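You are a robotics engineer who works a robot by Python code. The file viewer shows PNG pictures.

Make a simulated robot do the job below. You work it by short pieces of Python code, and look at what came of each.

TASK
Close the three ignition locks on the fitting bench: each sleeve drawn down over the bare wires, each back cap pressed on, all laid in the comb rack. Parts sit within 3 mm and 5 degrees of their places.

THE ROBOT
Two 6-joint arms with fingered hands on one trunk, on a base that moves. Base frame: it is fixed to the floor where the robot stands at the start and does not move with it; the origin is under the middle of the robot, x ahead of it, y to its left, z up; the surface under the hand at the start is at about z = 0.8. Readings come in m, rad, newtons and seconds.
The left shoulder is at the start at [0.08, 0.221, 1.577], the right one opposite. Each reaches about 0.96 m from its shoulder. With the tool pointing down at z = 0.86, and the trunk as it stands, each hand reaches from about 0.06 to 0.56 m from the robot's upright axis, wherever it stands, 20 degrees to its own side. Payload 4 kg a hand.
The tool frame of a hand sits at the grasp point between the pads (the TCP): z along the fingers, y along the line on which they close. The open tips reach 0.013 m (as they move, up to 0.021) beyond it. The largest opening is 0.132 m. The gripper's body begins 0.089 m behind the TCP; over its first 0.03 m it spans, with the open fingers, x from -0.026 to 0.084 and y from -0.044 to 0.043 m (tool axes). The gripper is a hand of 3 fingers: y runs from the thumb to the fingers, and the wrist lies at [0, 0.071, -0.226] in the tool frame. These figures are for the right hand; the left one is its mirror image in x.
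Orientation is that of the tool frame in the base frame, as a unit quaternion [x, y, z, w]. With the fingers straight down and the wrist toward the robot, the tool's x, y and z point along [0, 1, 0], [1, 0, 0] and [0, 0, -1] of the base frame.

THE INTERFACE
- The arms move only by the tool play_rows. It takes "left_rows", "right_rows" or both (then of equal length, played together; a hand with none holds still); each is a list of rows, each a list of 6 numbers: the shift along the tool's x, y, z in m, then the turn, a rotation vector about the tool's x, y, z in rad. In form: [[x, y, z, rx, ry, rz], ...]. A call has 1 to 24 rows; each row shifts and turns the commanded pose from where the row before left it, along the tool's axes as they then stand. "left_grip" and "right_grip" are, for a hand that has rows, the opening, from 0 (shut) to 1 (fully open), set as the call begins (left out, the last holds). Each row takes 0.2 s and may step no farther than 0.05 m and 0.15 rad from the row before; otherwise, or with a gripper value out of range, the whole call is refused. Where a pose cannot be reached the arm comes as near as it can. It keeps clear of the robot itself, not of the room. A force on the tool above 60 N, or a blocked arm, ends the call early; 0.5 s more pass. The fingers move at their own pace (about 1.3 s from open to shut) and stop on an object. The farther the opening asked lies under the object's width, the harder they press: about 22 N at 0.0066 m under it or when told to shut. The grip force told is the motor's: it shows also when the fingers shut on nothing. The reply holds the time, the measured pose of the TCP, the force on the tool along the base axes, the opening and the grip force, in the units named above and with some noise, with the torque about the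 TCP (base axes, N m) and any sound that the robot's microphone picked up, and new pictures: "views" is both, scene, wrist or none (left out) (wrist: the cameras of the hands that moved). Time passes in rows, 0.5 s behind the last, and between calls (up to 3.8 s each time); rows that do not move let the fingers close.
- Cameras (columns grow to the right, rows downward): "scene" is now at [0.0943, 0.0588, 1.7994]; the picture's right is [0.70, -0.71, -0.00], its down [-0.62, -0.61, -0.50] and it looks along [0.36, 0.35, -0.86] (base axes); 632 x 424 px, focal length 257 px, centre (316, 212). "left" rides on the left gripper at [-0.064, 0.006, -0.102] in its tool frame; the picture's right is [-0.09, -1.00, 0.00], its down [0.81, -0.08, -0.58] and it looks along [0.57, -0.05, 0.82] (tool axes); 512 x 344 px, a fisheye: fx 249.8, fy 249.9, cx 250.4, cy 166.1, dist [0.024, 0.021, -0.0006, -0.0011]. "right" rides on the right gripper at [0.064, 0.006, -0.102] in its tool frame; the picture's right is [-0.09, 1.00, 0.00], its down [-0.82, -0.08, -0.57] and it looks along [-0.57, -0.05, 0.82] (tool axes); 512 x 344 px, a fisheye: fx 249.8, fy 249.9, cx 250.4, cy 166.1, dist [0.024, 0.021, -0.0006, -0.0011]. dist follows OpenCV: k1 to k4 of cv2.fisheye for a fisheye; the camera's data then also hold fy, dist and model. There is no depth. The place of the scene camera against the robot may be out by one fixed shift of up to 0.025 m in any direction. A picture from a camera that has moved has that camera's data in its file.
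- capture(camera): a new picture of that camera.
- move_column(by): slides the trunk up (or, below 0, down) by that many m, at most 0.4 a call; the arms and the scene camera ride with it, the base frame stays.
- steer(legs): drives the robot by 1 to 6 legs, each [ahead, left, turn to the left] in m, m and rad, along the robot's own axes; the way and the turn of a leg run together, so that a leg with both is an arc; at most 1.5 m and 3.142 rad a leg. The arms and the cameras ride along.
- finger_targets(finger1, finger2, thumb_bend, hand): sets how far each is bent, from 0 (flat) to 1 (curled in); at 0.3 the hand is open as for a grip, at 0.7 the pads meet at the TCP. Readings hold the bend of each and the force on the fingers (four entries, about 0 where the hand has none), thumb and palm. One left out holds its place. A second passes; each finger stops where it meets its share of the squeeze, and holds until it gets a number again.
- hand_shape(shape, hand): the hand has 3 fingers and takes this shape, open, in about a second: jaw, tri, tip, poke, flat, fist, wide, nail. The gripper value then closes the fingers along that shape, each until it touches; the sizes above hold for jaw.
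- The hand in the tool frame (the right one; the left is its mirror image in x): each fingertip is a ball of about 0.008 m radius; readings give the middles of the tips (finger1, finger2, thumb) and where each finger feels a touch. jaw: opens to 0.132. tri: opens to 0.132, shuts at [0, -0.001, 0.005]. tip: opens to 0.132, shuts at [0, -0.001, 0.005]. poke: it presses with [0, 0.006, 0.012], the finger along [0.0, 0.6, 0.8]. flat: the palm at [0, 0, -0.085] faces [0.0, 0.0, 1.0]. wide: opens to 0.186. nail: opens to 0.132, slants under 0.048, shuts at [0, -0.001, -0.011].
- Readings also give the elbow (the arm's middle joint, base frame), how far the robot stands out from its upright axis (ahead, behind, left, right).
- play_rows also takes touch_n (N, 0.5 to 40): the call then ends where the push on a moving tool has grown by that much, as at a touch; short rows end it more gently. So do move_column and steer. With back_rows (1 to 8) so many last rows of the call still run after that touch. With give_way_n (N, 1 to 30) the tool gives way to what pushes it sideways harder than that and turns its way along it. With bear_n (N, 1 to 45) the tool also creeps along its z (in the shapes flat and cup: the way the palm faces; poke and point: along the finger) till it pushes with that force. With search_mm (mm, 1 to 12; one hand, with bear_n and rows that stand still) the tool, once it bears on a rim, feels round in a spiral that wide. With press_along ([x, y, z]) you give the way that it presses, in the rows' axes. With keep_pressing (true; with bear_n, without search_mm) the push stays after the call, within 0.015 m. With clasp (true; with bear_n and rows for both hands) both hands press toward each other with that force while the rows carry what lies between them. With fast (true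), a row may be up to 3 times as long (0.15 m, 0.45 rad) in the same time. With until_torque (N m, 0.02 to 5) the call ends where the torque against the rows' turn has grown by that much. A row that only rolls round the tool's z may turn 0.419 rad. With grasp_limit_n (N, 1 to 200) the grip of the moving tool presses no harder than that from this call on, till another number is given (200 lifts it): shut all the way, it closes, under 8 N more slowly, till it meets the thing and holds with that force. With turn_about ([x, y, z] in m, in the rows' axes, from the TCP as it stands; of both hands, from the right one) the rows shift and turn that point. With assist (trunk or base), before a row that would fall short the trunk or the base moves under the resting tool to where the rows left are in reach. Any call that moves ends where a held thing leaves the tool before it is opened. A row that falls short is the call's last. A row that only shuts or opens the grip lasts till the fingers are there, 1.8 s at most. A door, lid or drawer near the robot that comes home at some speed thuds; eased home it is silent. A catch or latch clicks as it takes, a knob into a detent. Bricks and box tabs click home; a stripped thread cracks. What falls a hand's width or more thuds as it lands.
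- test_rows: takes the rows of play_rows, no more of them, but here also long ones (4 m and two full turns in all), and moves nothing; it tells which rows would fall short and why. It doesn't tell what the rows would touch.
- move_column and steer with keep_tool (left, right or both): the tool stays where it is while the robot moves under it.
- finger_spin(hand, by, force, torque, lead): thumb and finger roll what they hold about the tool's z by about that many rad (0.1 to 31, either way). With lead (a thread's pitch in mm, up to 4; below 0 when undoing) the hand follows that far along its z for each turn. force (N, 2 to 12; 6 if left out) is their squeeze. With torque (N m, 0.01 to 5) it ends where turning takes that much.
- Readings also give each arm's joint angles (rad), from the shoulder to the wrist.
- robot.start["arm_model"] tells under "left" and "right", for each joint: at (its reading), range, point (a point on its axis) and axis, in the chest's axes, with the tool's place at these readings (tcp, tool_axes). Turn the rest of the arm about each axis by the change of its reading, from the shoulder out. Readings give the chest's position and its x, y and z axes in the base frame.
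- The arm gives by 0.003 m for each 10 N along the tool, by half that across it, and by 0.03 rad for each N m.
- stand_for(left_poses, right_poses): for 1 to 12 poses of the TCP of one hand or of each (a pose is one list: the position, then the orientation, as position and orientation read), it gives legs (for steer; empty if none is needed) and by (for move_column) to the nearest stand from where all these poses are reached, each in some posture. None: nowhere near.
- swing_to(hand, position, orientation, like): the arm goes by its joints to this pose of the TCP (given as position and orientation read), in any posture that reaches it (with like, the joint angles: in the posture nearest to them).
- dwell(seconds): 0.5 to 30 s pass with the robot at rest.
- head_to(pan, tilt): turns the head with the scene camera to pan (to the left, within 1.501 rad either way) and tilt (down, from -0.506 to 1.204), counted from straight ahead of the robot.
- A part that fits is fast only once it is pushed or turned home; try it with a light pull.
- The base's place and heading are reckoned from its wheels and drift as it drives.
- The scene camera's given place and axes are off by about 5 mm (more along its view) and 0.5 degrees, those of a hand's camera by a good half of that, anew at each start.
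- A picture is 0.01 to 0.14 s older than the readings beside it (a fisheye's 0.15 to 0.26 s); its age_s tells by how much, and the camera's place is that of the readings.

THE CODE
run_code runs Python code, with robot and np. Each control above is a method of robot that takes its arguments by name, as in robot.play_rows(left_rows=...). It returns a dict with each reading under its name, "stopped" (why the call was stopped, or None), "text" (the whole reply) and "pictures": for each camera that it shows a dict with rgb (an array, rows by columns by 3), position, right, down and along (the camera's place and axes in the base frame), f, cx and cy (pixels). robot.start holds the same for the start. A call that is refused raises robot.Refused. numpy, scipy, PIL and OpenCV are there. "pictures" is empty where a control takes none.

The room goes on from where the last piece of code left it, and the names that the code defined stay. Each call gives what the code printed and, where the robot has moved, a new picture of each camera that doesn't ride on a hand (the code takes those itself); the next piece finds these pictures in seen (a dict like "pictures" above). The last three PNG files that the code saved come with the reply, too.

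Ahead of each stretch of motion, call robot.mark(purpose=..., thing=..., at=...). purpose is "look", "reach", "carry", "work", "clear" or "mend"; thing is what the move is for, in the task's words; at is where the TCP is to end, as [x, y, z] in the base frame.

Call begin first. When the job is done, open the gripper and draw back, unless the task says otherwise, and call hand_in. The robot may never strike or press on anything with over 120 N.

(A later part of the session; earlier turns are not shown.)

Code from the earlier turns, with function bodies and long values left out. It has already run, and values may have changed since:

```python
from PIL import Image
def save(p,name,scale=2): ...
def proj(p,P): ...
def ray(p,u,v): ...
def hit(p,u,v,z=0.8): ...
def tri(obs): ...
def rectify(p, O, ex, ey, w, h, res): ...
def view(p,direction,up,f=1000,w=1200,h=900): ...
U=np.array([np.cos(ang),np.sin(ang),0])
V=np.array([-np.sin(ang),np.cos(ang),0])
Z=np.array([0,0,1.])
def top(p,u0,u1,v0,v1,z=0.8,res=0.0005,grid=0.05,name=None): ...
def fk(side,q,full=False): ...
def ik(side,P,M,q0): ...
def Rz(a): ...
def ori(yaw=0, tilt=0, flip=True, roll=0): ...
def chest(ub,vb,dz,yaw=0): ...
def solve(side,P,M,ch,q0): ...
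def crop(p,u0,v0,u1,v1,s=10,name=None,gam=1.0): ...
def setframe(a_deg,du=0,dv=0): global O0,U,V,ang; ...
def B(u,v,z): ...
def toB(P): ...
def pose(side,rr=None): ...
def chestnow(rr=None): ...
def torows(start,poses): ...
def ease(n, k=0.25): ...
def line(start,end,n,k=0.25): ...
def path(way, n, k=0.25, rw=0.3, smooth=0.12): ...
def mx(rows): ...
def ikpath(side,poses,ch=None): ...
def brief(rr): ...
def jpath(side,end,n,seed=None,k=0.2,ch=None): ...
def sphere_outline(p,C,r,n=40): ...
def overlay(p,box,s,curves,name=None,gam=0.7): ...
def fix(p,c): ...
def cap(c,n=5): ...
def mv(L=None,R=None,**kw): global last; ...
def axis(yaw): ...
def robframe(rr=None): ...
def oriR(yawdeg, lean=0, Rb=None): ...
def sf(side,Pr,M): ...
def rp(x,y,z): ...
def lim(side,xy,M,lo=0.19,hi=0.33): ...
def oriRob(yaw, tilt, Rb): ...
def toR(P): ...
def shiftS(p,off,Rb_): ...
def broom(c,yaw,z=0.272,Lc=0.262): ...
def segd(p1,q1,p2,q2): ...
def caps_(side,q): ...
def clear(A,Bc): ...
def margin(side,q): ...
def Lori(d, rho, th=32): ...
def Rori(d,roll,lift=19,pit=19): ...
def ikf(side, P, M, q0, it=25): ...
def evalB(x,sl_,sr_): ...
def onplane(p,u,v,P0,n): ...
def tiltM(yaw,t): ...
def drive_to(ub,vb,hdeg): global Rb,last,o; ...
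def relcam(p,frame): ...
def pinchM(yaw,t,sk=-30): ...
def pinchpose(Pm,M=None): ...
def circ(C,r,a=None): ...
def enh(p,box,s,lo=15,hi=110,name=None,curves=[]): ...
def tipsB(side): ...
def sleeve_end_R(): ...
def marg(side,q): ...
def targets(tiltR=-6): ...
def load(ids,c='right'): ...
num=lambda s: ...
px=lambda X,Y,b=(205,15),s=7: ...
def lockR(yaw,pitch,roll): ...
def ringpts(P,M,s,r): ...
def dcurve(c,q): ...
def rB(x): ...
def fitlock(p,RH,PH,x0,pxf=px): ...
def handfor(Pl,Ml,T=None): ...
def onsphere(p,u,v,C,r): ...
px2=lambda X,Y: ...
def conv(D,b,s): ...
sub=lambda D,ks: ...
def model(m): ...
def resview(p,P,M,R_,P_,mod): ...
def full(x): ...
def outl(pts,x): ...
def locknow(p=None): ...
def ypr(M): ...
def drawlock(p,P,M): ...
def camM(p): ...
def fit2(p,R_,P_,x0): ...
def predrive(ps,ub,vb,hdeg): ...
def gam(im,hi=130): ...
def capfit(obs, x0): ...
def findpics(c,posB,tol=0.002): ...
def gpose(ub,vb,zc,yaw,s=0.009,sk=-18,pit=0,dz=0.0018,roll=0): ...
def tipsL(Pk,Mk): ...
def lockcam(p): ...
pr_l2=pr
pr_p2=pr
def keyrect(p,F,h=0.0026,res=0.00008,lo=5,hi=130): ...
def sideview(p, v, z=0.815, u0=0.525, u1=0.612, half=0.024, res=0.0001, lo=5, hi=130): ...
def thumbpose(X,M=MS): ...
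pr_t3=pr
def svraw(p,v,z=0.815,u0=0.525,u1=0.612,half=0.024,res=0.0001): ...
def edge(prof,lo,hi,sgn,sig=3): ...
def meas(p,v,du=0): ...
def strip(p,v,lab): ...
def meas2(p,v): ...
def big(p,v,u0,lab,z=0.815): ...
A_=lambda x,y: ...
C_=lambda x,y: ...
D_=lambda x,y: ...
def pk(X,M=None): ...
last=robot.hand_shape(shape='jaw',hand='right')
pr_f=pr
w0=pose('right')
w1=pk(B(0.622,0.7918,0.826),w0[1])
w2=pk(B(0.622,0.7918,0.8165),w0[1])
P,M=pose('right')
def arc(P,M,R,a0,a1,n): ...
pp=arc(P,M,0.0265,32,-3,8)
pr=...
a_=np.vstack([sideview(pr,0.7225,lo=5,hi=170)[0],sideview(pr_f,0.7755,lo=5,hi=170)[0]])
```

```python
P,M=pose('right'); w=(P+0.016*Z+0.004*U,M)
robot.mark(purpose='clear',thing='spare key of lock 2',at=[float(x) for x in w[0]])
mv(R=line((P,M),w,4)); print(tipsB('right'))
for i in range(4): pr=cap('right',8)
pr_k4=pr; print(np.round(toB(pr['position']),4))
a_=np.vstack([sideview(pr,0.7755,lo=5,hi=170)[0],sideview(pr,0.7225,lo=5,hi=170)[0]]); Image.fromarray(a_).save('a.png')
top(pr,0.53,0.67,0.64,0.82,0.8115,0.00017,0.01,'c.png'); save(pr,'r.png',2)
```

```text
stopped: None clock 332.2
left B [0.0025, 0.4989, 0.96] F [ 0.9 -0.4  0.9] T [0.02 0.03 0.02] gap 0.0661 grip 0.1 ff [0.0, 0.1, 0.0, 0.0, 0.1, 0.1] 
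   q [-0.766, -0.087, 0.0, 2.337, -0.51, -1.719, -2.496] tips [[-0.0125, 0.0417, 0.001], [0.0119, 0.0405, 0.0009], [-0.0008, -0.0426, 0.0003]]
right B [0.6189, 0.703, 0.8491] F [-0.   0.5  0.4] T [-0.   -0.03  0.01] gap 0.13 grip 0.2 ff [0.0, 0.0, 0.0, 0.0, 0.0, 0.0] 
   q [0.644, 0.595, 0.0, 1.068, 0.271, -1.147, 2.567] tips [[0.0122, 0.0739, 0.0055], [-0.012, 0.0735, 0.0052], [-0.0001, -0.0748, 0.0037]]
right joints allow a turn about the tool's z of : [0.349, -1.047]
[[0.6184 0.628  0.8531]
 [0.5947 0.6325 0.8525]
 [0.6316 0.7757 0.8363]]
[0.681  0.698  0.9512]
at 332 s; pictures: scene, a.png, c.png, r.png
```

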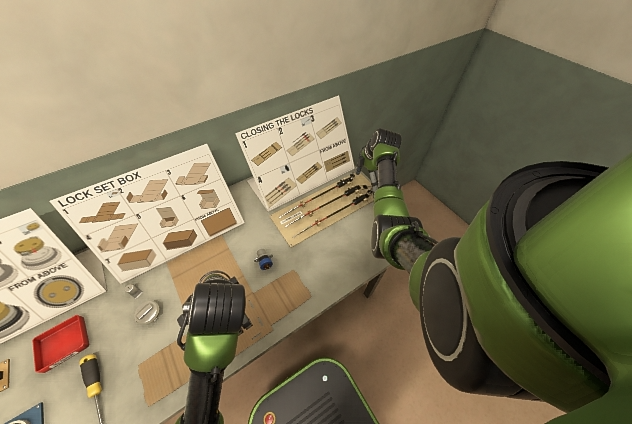

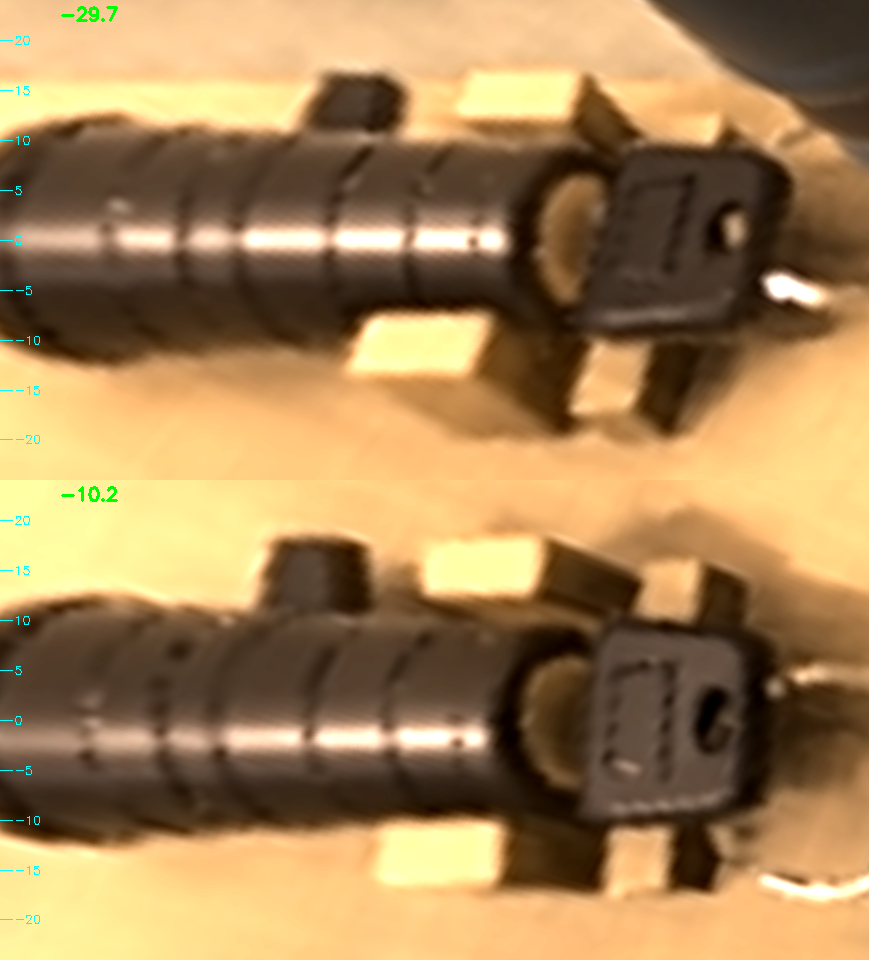

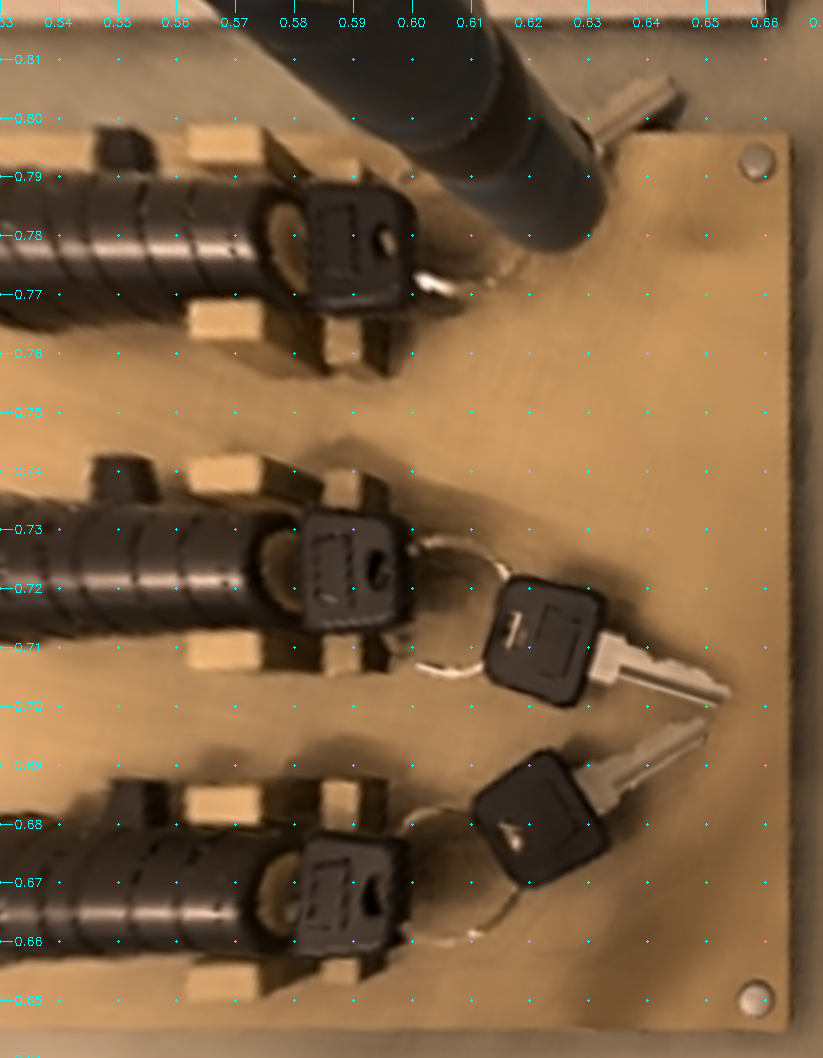

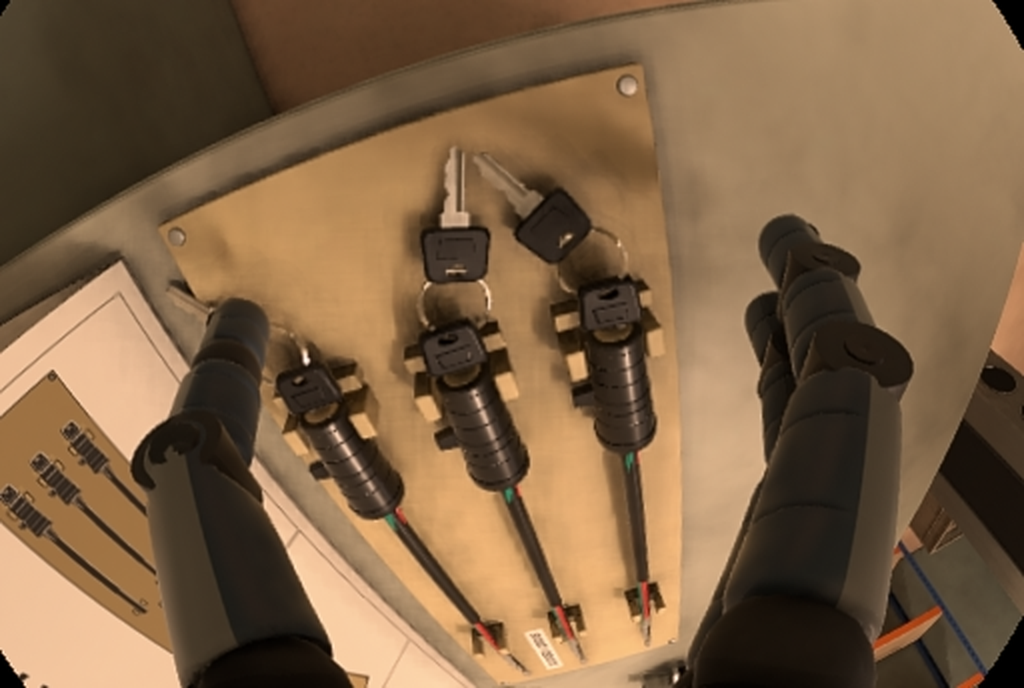

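```python
MK=ori(2,2,roll=-9); tp=np.array(last['right_fingertips'][2]); w0=pose('right')
w1=pk(B(0.612,0.8095,0.828))
wl=pk(B(0.612,0.8095,0.8168)); print([np.round(toB(wl[0]+wl[1]@np.array(t)),3).tolist() for t in last['right_fingertips']], np.round(ikpath('right',[w1,wl,pk(B(0.6285,0.793,0.8168))]),2))
robot.mark(purpose='reach',thing='spare key of lock 2',at=[float(x) for x in wl[0]])
mv(R=path([w0,pk(B(0.616,0.803,0.837)),w1],6,smooth=0.15)); print(tipsB('right'))
for i in range(2): pr=cap('right',8)
pr_k5=pr; top(pr,0.56,0.67,0.74,0.83,0.8115,0.00011,0.01,'c.png'); enh(pr,(80,90,230,240),7,5,150,'a.png')
```

```text
[[0.629, 0.663, 0.839], [0.605, 0.662, 0.838], [0.612, 0.809, 0.817]] [[ 0.61  0.76  0.    0.76  0.35 -1.1   2.35  0.  ]
 [ 0.61  0.77  0.    0.71  0.35 -1.06  2.34  0.  ]
 [ 0.64  0.75  0.    0.74  0.37 -1.08  2.3   0.  ]]
stopped: None clock 333.8
left B [0.0026, 0.4989, 0.96] F [ 0.9  0.4 -0.1] T [-0.01  0.04  0.  ] gap 0.0661 grip 0.0 ff [0.1, 0.0, 0.0, 0.1, 0.0, 0.0] 
   q [-0.768, -0.087, 0.0, 2.339, -0.51, -1.719, -2.496] tips [[-0.0125, 0.0417, 0.001], [0.0119, 0.0405, 0.0009], [-0.0008, -0.0426, 0.0003]]
right B [0.6146, 0.7355, 0.8443] F [-0.1 -0.3 -0.2] T [-0.03  0.    0.01] gap 0.13 grip 0.1 ff [0.2, 0.1, 0.0, 0.0, 0.1, 0.0] 
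   q [0.609, 0.73, 0.0, 0.822, 0.344, -1.122, 2.36] tips [[0.0122, 0.0739, 0.0055], [-0.012, 0.0735, 0.0052], [-0.0001, -0.0748, 0.0037]]
right joints allow a turn about the tool's z of : [0.524, -0.524]
[[0.6294 0.6622 0.851 ]
 [0.6052 0.6617 0.8504]
 [0.6122 0.8087 0.8288]]
at 334 s; pictures: scene, c.png, a.png
```

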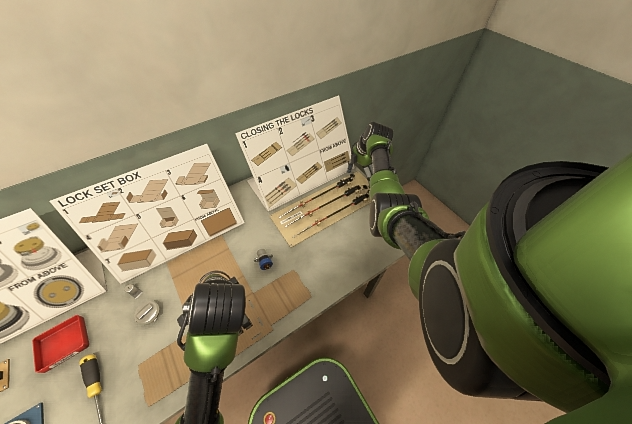

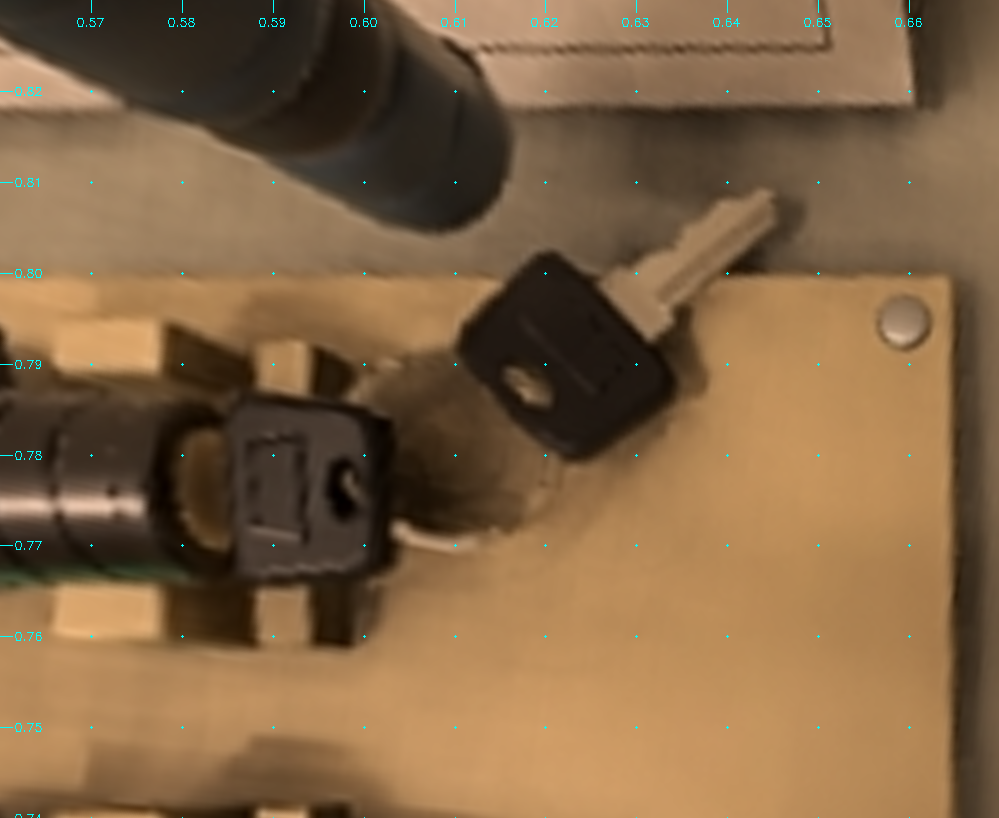

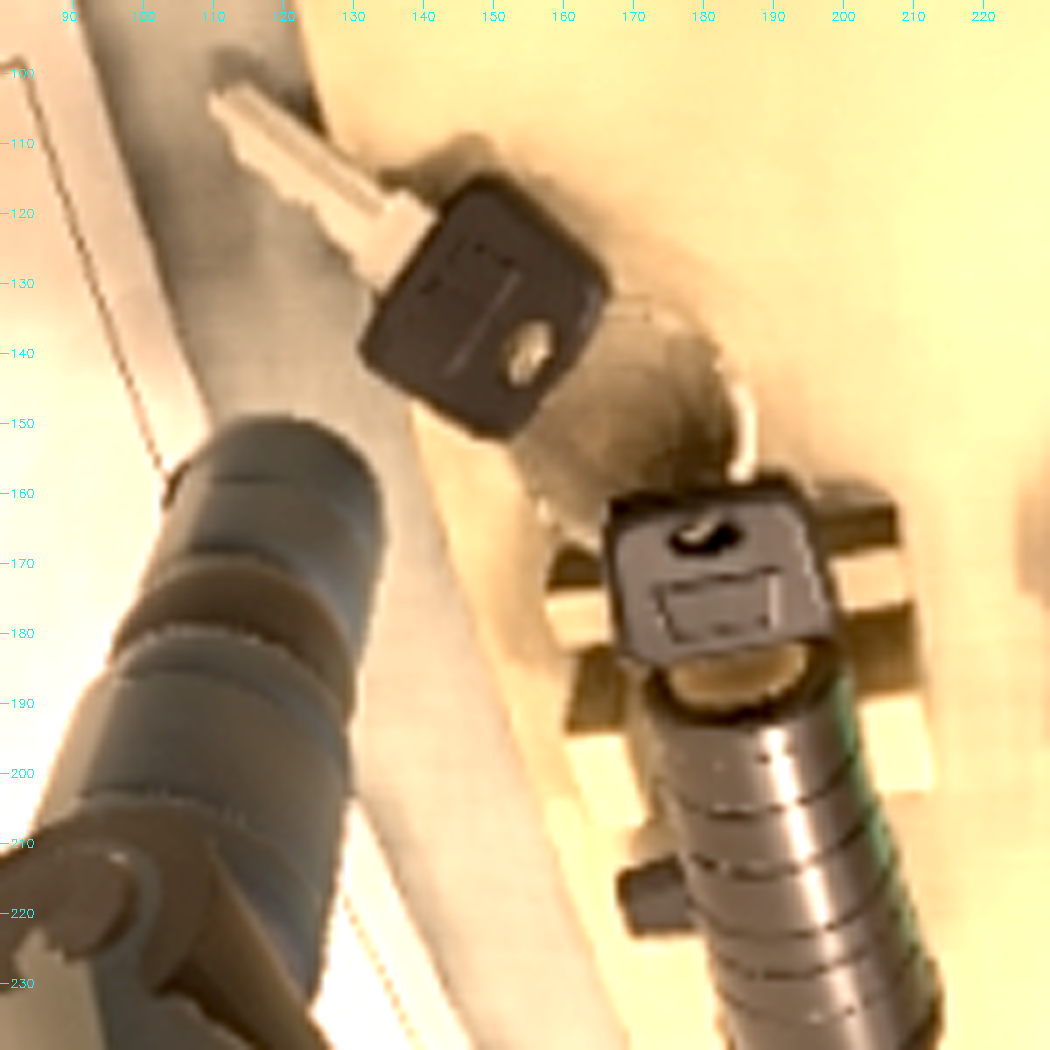

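```python
w0=pose('right'); M=w0[1]; H=B(0.6015,0.7745,0.8168)
def onarc(H,R,a): return pk(H+R*(np.cos(np.radians(a))*U+np.sin(np.radians(a))*V),M)
ways=[w0,onarc(H+0.001*Z,0.0356,72)]+[onarc(H,R_,a) for R_,a in [(0.0342,67),(0.0335,58),(0.0335,48),(0.0335,38),(0.0335,29)]]
pp=path(ways,13,smooth=0.03); print([np.round(toB(p_+m_@tp),4).tolist() for p_,m_ in pp])
robot.mark(purpose='work',thing='spare key of lock 2',at=[float(x) for x in pp[-1][0]])
mv(R=pp,touch_n=3); print(tipsB('right'))
for i in range(2): pr=cap('right',8)
pr_k6=pr; top(pr,0.53,0.67,0.70,0.83,0.8115,0.00014,0.01,'c.png'); enh(pr,(70,90,240,280),6,5,150,'a.png'); Image.fromarray(sideview(pr,0.7755,lo=5,hi=170)[0]).save('b.png')
```

```text
[[0.6122, 0.8087, 0.8278], [0.6123, 0.8086, 0.8256], [0.6124, 0.8085, 0.8225], [0.6125, 0.8084, 0.819], [0.614, 0.8069, 0.8172], [0.6166, 0.8047, 0.8168], [0.6195, 0.8027, 0.8168], [0.6222, 0.8007, 0.8168], [0.6248, 0.7984, 0.8168], [0.6272, 0.7959, 0.8168], [0.6291, 0.7934, 0.8168], [0.6302, 0.7916, 0.8168], [0.6308, 0.7907, 0.8168]]
stopped: None clock 336.9
left B [0.0026, 0.4989, 0.9599] F [ 1.   0.6 -0.9] T [-0.07 -0.02 -0.03] gap 0.0661 grip 0.0 ff [0.0, 0.0, 0.1, 0.0, 0.1, 0.0] 
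   q [-0.766, -0.087, 0.0, 2.337, -0.51, -1.719, -2.496] tips [[-0.0125, 0.0417, 0.001], [0.0119, 0.0405, 0.0009], [-0.0008, -0.0426, 0.0003]]
right B [0.6325, 0.7174, 0.8312] F [ 0.5 -0.9 -0.4] T [-0.02  0.02 -0.01] gap 0.1319 grip 0.0 ff [0.0, 0.0, 0.0, 0.0, 0.0, 0.0] 
   q [0.651, 0.728, 0.0, 0.791, 0.368, -1.103, 2.302] tips [[0.0122, 0.0739, 0.0055], [-0.012, 0.0735, 0.0052], [0.0, -0.0752, 0.0047]]
right joints allow a turn about the tool's z of : [0.524, -0.524]
[[0.6474 0.6441 0.8378]
 [0.6232 0.6436 0.8371]
 [0.6303 0.7909 0.8148]]
at 337 s; pictures: scene, c.png, a.png, b.png
```

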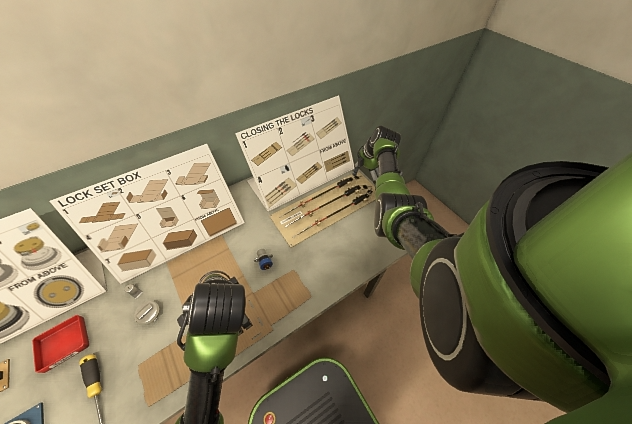

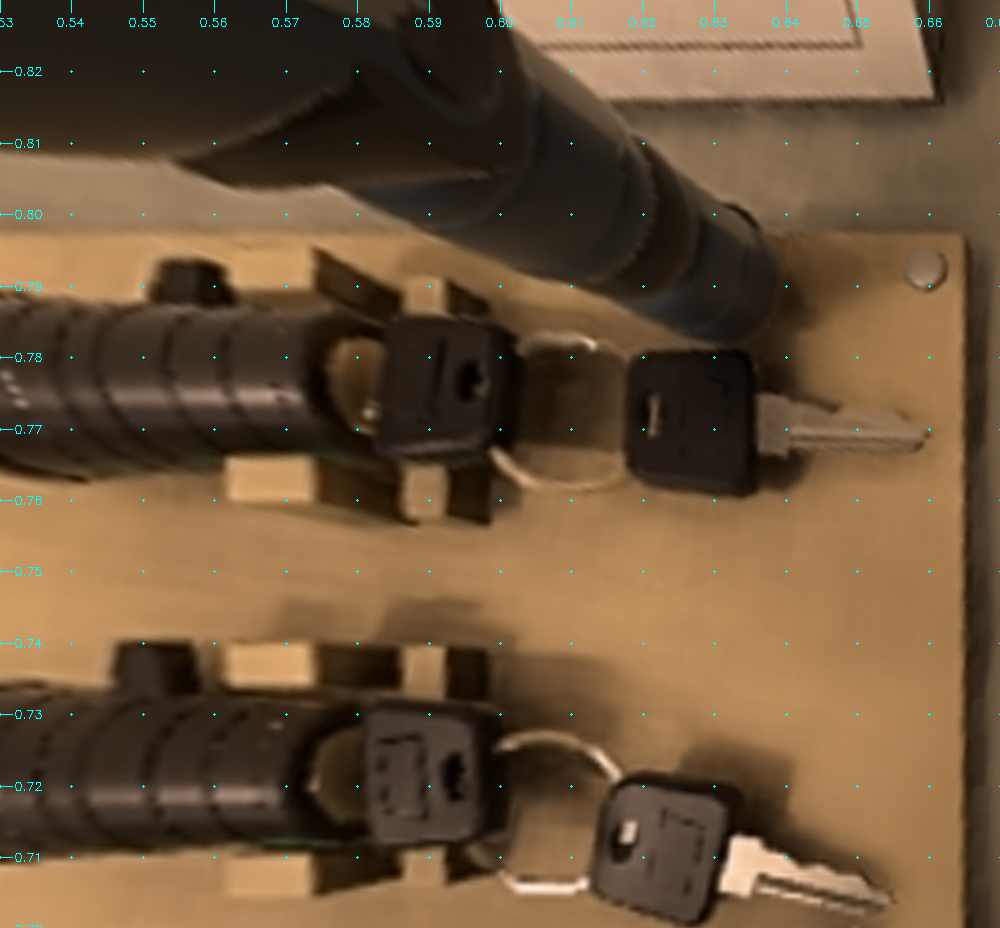

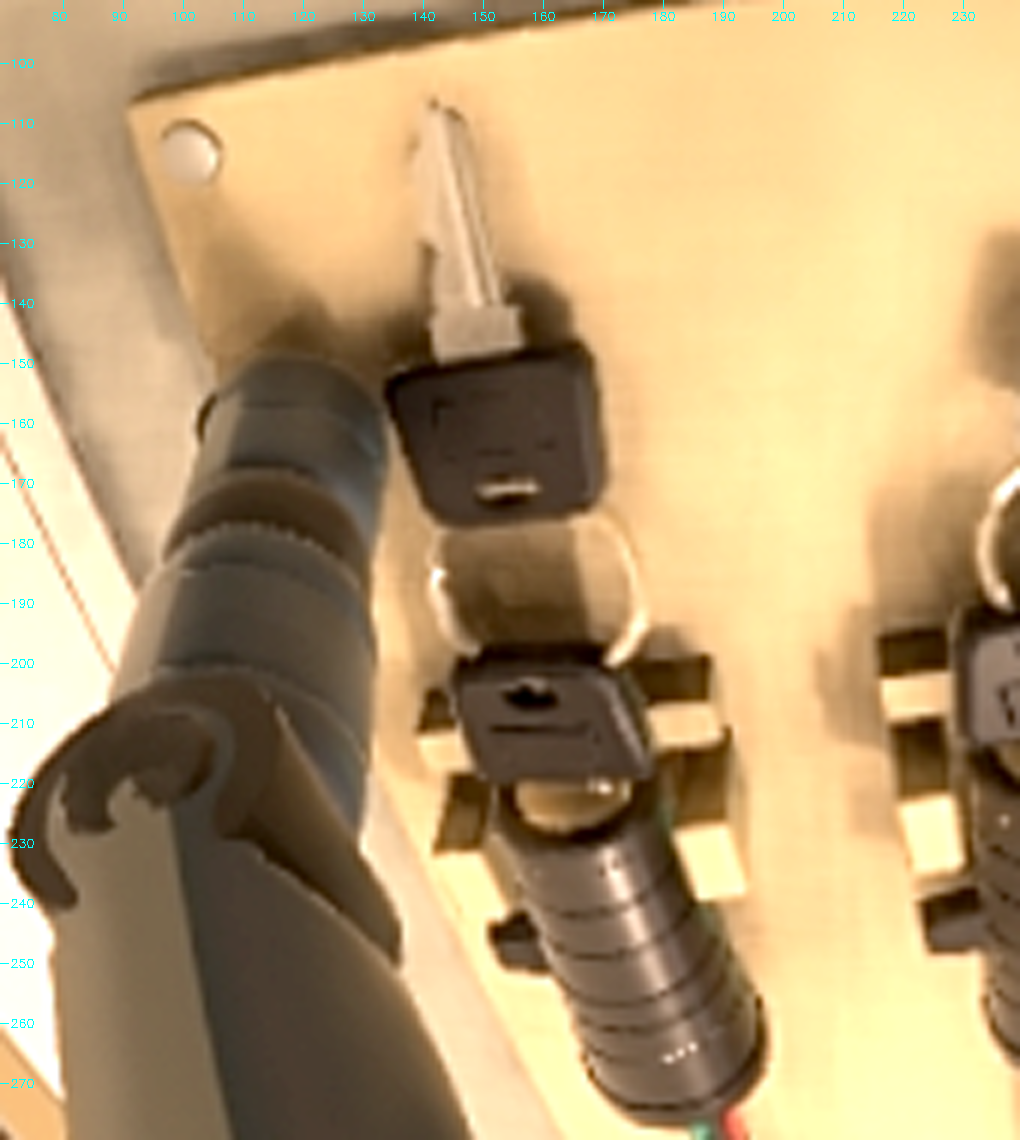

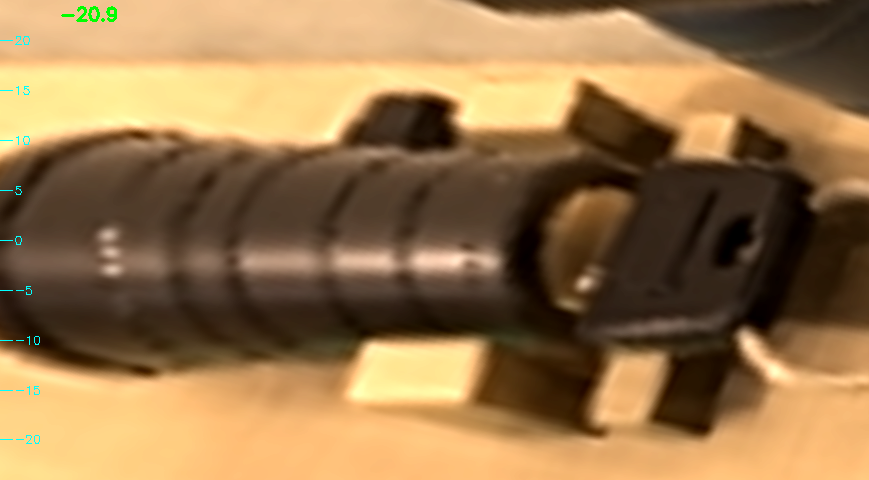

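```python
w0=pose('right'); M=w0[1]; tp=np.array(last['right_fingertips'][2]); T0=w0[0]+M@tp
w=pk(B(0.632,0.792,0.836),M)
robot.mark(purpose='clear',thing='spare key of lock 2',at=[float(x) for x in w[0]])
mv(R=path([w0,pk(T0+0.002*V+0.003*Z,M),w],5,smooth=0.05)); print(tipsB('right'))
for i in range(4): pr=cap('right',8)
pr_k7=pr; print(np.round(toB(pr['position']),4)); top(pr,0.53,0.67,0.64,0.81,0.818,0.00016,0.01,'c.png'); save(pr,'r.png',2); Image.fromarray(np.vstack([sideview(pr,0.7755,lo=5,hi=170)[0],sideview(pr,0.7235,lo=5,hi=170)[0]])).save('b.png')
```

```text
stopped: None clock 338.2
left B [0.0026, 0.4989, 0.96] F [-0.1  0.2 -0.7] T [ 0.05 -0.04 -0.03] gap 0.0661 grip 0.0 ff [0.0, 0.1, 0.0, 0.0, 0.0, 0.1] 
   q [-0.766, -0.087, 0.0, 2.337, -0.51, -1.719, -2.496] tips [[-0.0125, 0.0417, 0.001], [0.0119, 0.0405, 0.0009], [-0.0008, -0.0426, 0.0003]]
right B [0.6347, 0.7184, 0.8531] F [-1.4 -0.   0.2] T [-0.01 -0.02 -0.01] gap 0.1319 grip 0.0 ff [0.0, 0.0, 0.1, 0.0, 0.0, 0.0] 
   q [0.653, 0.726, 0.0, 0.855, 0.358, -1.162, 2.327] tips [[0.0122, 0.0739, 0.0055], [-0.012, 0.0735, 0.0052], [0.0, -0.0752, 0.0047]]
right joints allow a turn about the tool's z of : [0.524, -0.524]
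[[0.6495 0.6451 0.8597]
 [0.6253 0.6446 0.859 ]
 [0.6324 0.7919 0.8367]]
[0.6974 0.7326 0.9544]
at 338 s; pictures: scene, c.png, r.png, b.png
```

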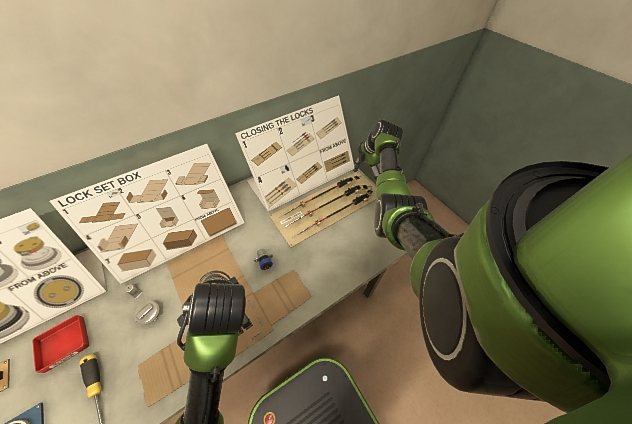

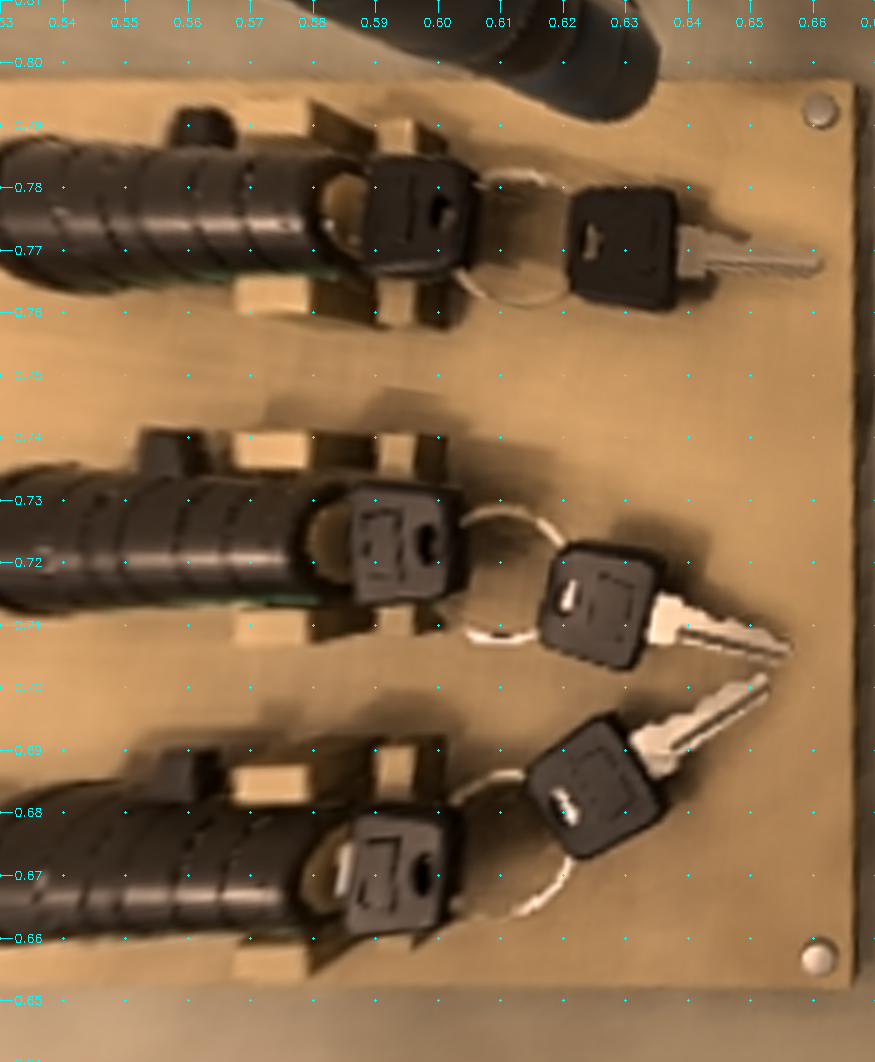

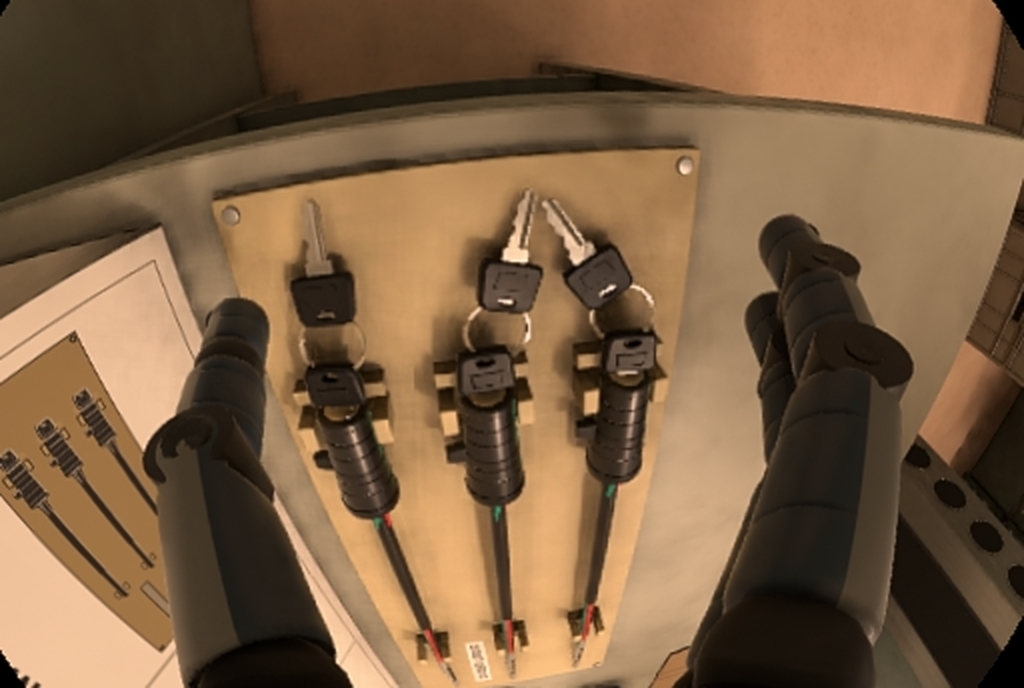

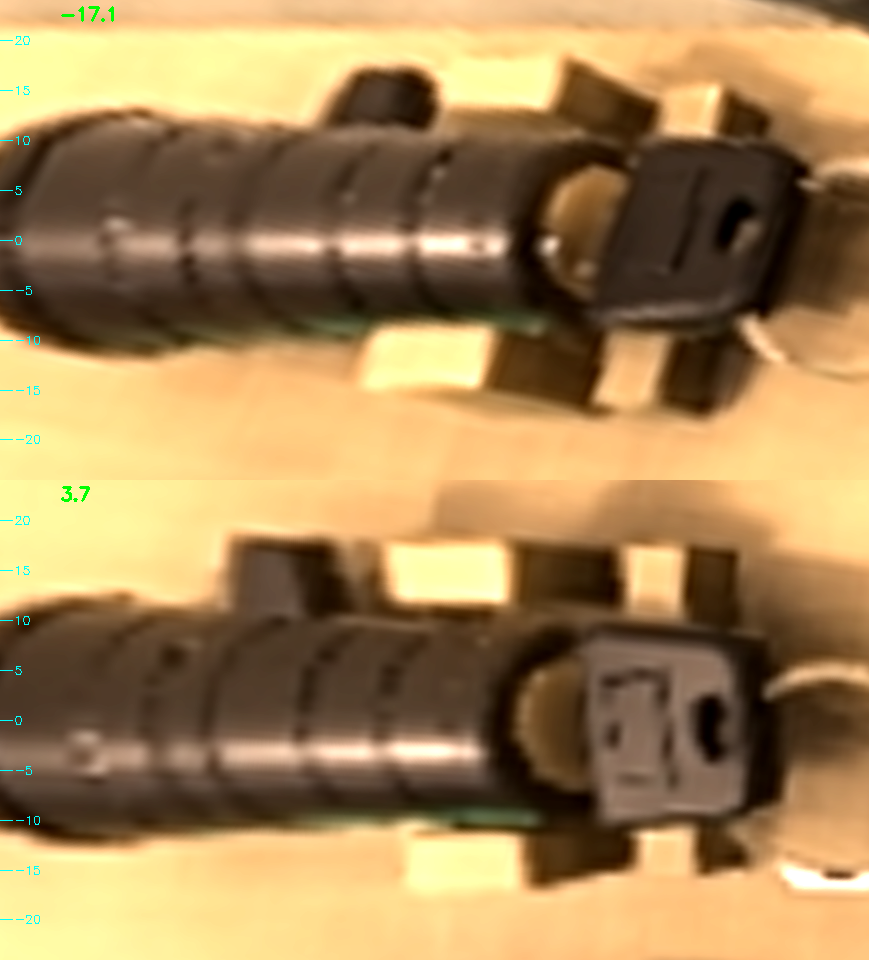

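```python
cn=np.cos(np.radians(27))*Z+np.sin(np.radians(27))*V
def cardview(p,u0=0.49,u1=0.67,h0=0.03,h1=0.115,res=0.00015):
    im=rectify(p,B(u0,0.823,0.798)+h1*cn,U,-cn,u1-u0,h1-h0,res).astype(float); return (255*np.clip((im-10)/(np.percentile(im,95)-10),0,1)).astype(np.uint8)
Image.fromarray(np.vstack([cardview(pr_p2),cardview(pr_l2)])).save('a.png')
enh(pr_p2,(0,70,110,200),8,5,110,'b.png')
```

```text
at 338 s; pictures: a.png, b.png
```

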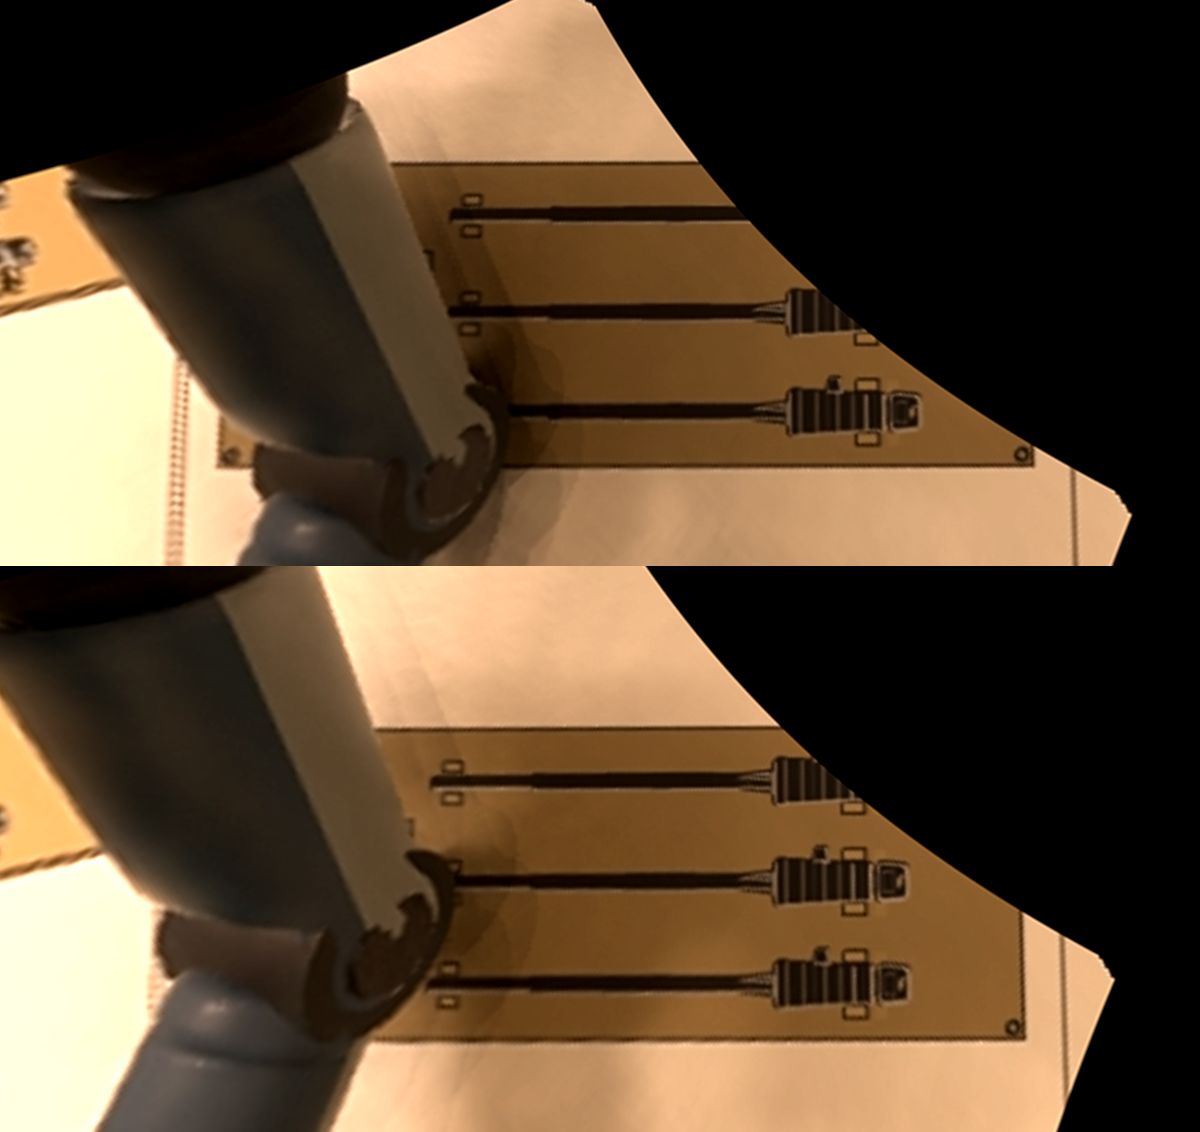

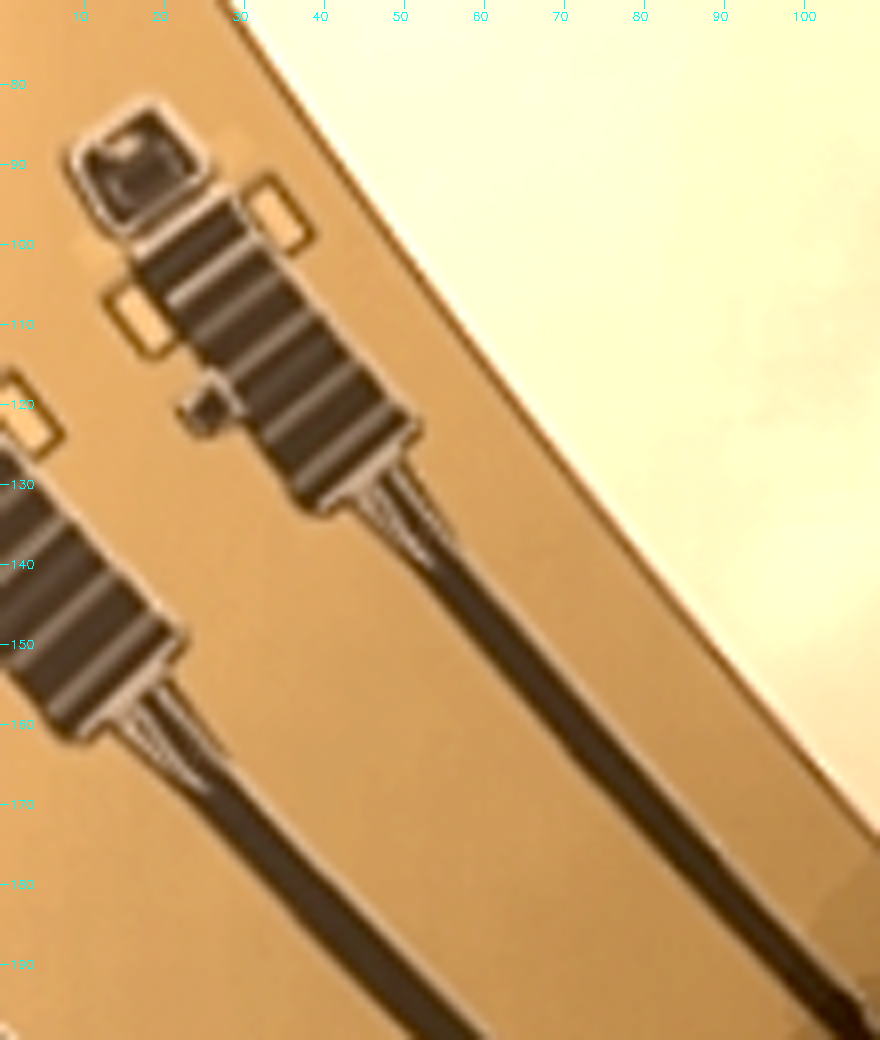

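```python
a_=cardview(pr_p2,0.603,0.633,0.047,0.060,0.000025); b_=cardview(pr_l2,0.601,0.631,0.046,0.059,0.000025)
Image.fromarray(np.vstack([a_,b_])).save('a.png')
for nm,im,row in [('p2',a_,None),('l2',b_,None)]:
    g=im.astype(float).mean(2); print(nm,g.shape)
```

```text
p2 (519, 1200)
l2 (519, 1200)
at 338 s; pictures: a.png
```

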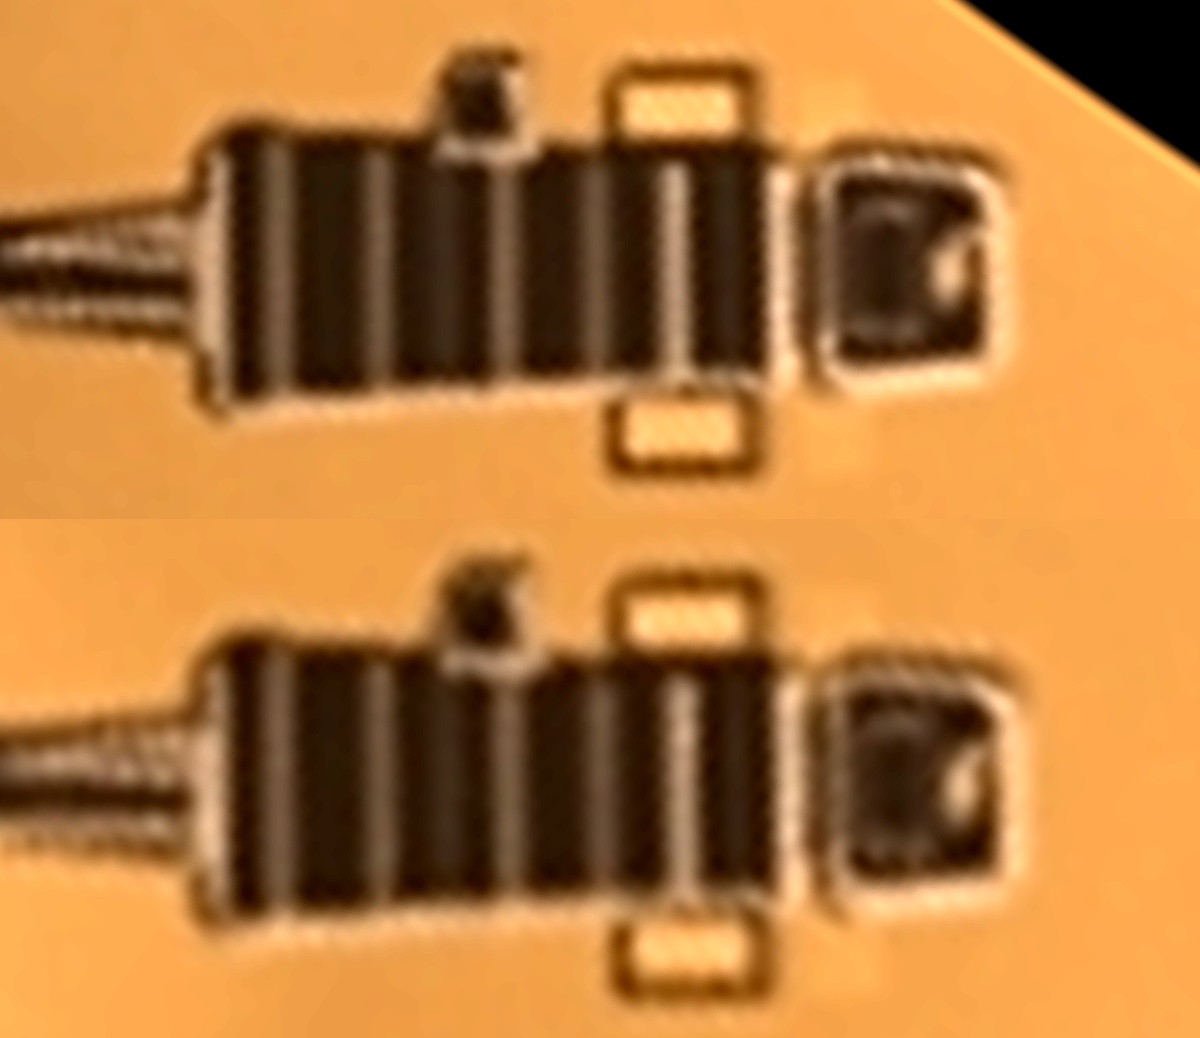

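```python
w0=pose('right'); tp=np.array(last['right_fingertips'][2]); MK=ori(0,0,roll=-9)
ways=[w0,pk(B(0.615,0.78,0.85)),pk(B(0.53,0.729,0.85)),pk(B(0.5215,0.724,0.843)),pk(B(0.5215,0.724,0.8305))]
pp=path(ways,13,smooth=0.06); print(mx(torows(w0,pp)),np.round(ikpath('right',pp)[-1],2)); print([np.round(toB(p_+m_@tp),3).tolist() for p_,m_ in pp])
robot.mark(purpose='reach',thing='lock 3',at=[float(x) for x in pp[-1][0]])
mv(R=pp); print(tipsB('right'))
for i in range(2): pr=cap('right',8)
pr_q3=pr; print(np.round(toB(pr['position']),4)); save(pr,'r.png',2); Image.fromarray(np.vstack([sideview(pr,0.7235,u0=0.51,lo=5,hi=170)[0],sideview(pr,0.672,u0=0.51,lo=5,hi=170)[0]])).save('b.png')
top(pr,0.50,0.64,0.65,0.80,0.82,0.00014,0.01,'c.png')
```

```text
(13, np.float64(0.0141), np.float64(0.021)) [ 0.57  0.35  0.    1.46  0.3  -1.36  2.53  0.  ]
[[0.63, 0.79, 0.839], [0.624, 0.786, 0.843], [0.615, 0.78, 0.849], [0.604, 0.773, 0.85], [0.591, 0.766, 0.85], [0.579, 0.759, 0.85], [0.567, 0.751, 0.85], [0.555, 0.744, 0.85], [0.543, 0.737, 0.85], [0.531, 0.73, 0.849], [0.523, 0.725, 0.842], [0.521, 0.724, 0.835], [0.521, 0.724, 0.83]]
stopped: None clock 341.2
left B [0.0027, 0.499, 0.9599] F [0.1 0.1 0.1] T [0.02 0.01 0.02] gap 0.0661 grip 0.0 ff [0.1, 0.0, 0.1, 0.1, 0.0, 0.0] 
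   q [-0.766, -0.086, 0.0, 2.335, -0.51, -1.719, -2.496] tips [[-0.0125, 0.0417, 0.001], [0.0119, 0.0405, 0.0009], [-0.0008, -0.0426, 0.0003]]
right B [0.5223, 0.6516, 0.8463] F [ 0.1 -0.2  0.2] T [-0.    0.08  0.  ] gap 0.1319 grip 0.2 ff [0.0, 0.0, 0.1, 0.0, 0.0, 0.0] 
   q [0.576, 0.335, 0.0, 1.48, 0.311, -1.365, 2.525] tips [[0.0122, 0.0739, 0.0055], [-0.012, 0.0735, 0.0052], [0.0, -0.0752, 0.0047]]
right joints allow a turn about the tool's z of : [0.349, -1.222]
[[0.5348 0.5778 0.852 ]
 [0.5106 0.5781 0.8521]
 [0.522  0.7252 0.8304]]
[0.5867 0.6608 0.9474]
at 341 s; pictures: scene, r.png, b.png, c.png
```

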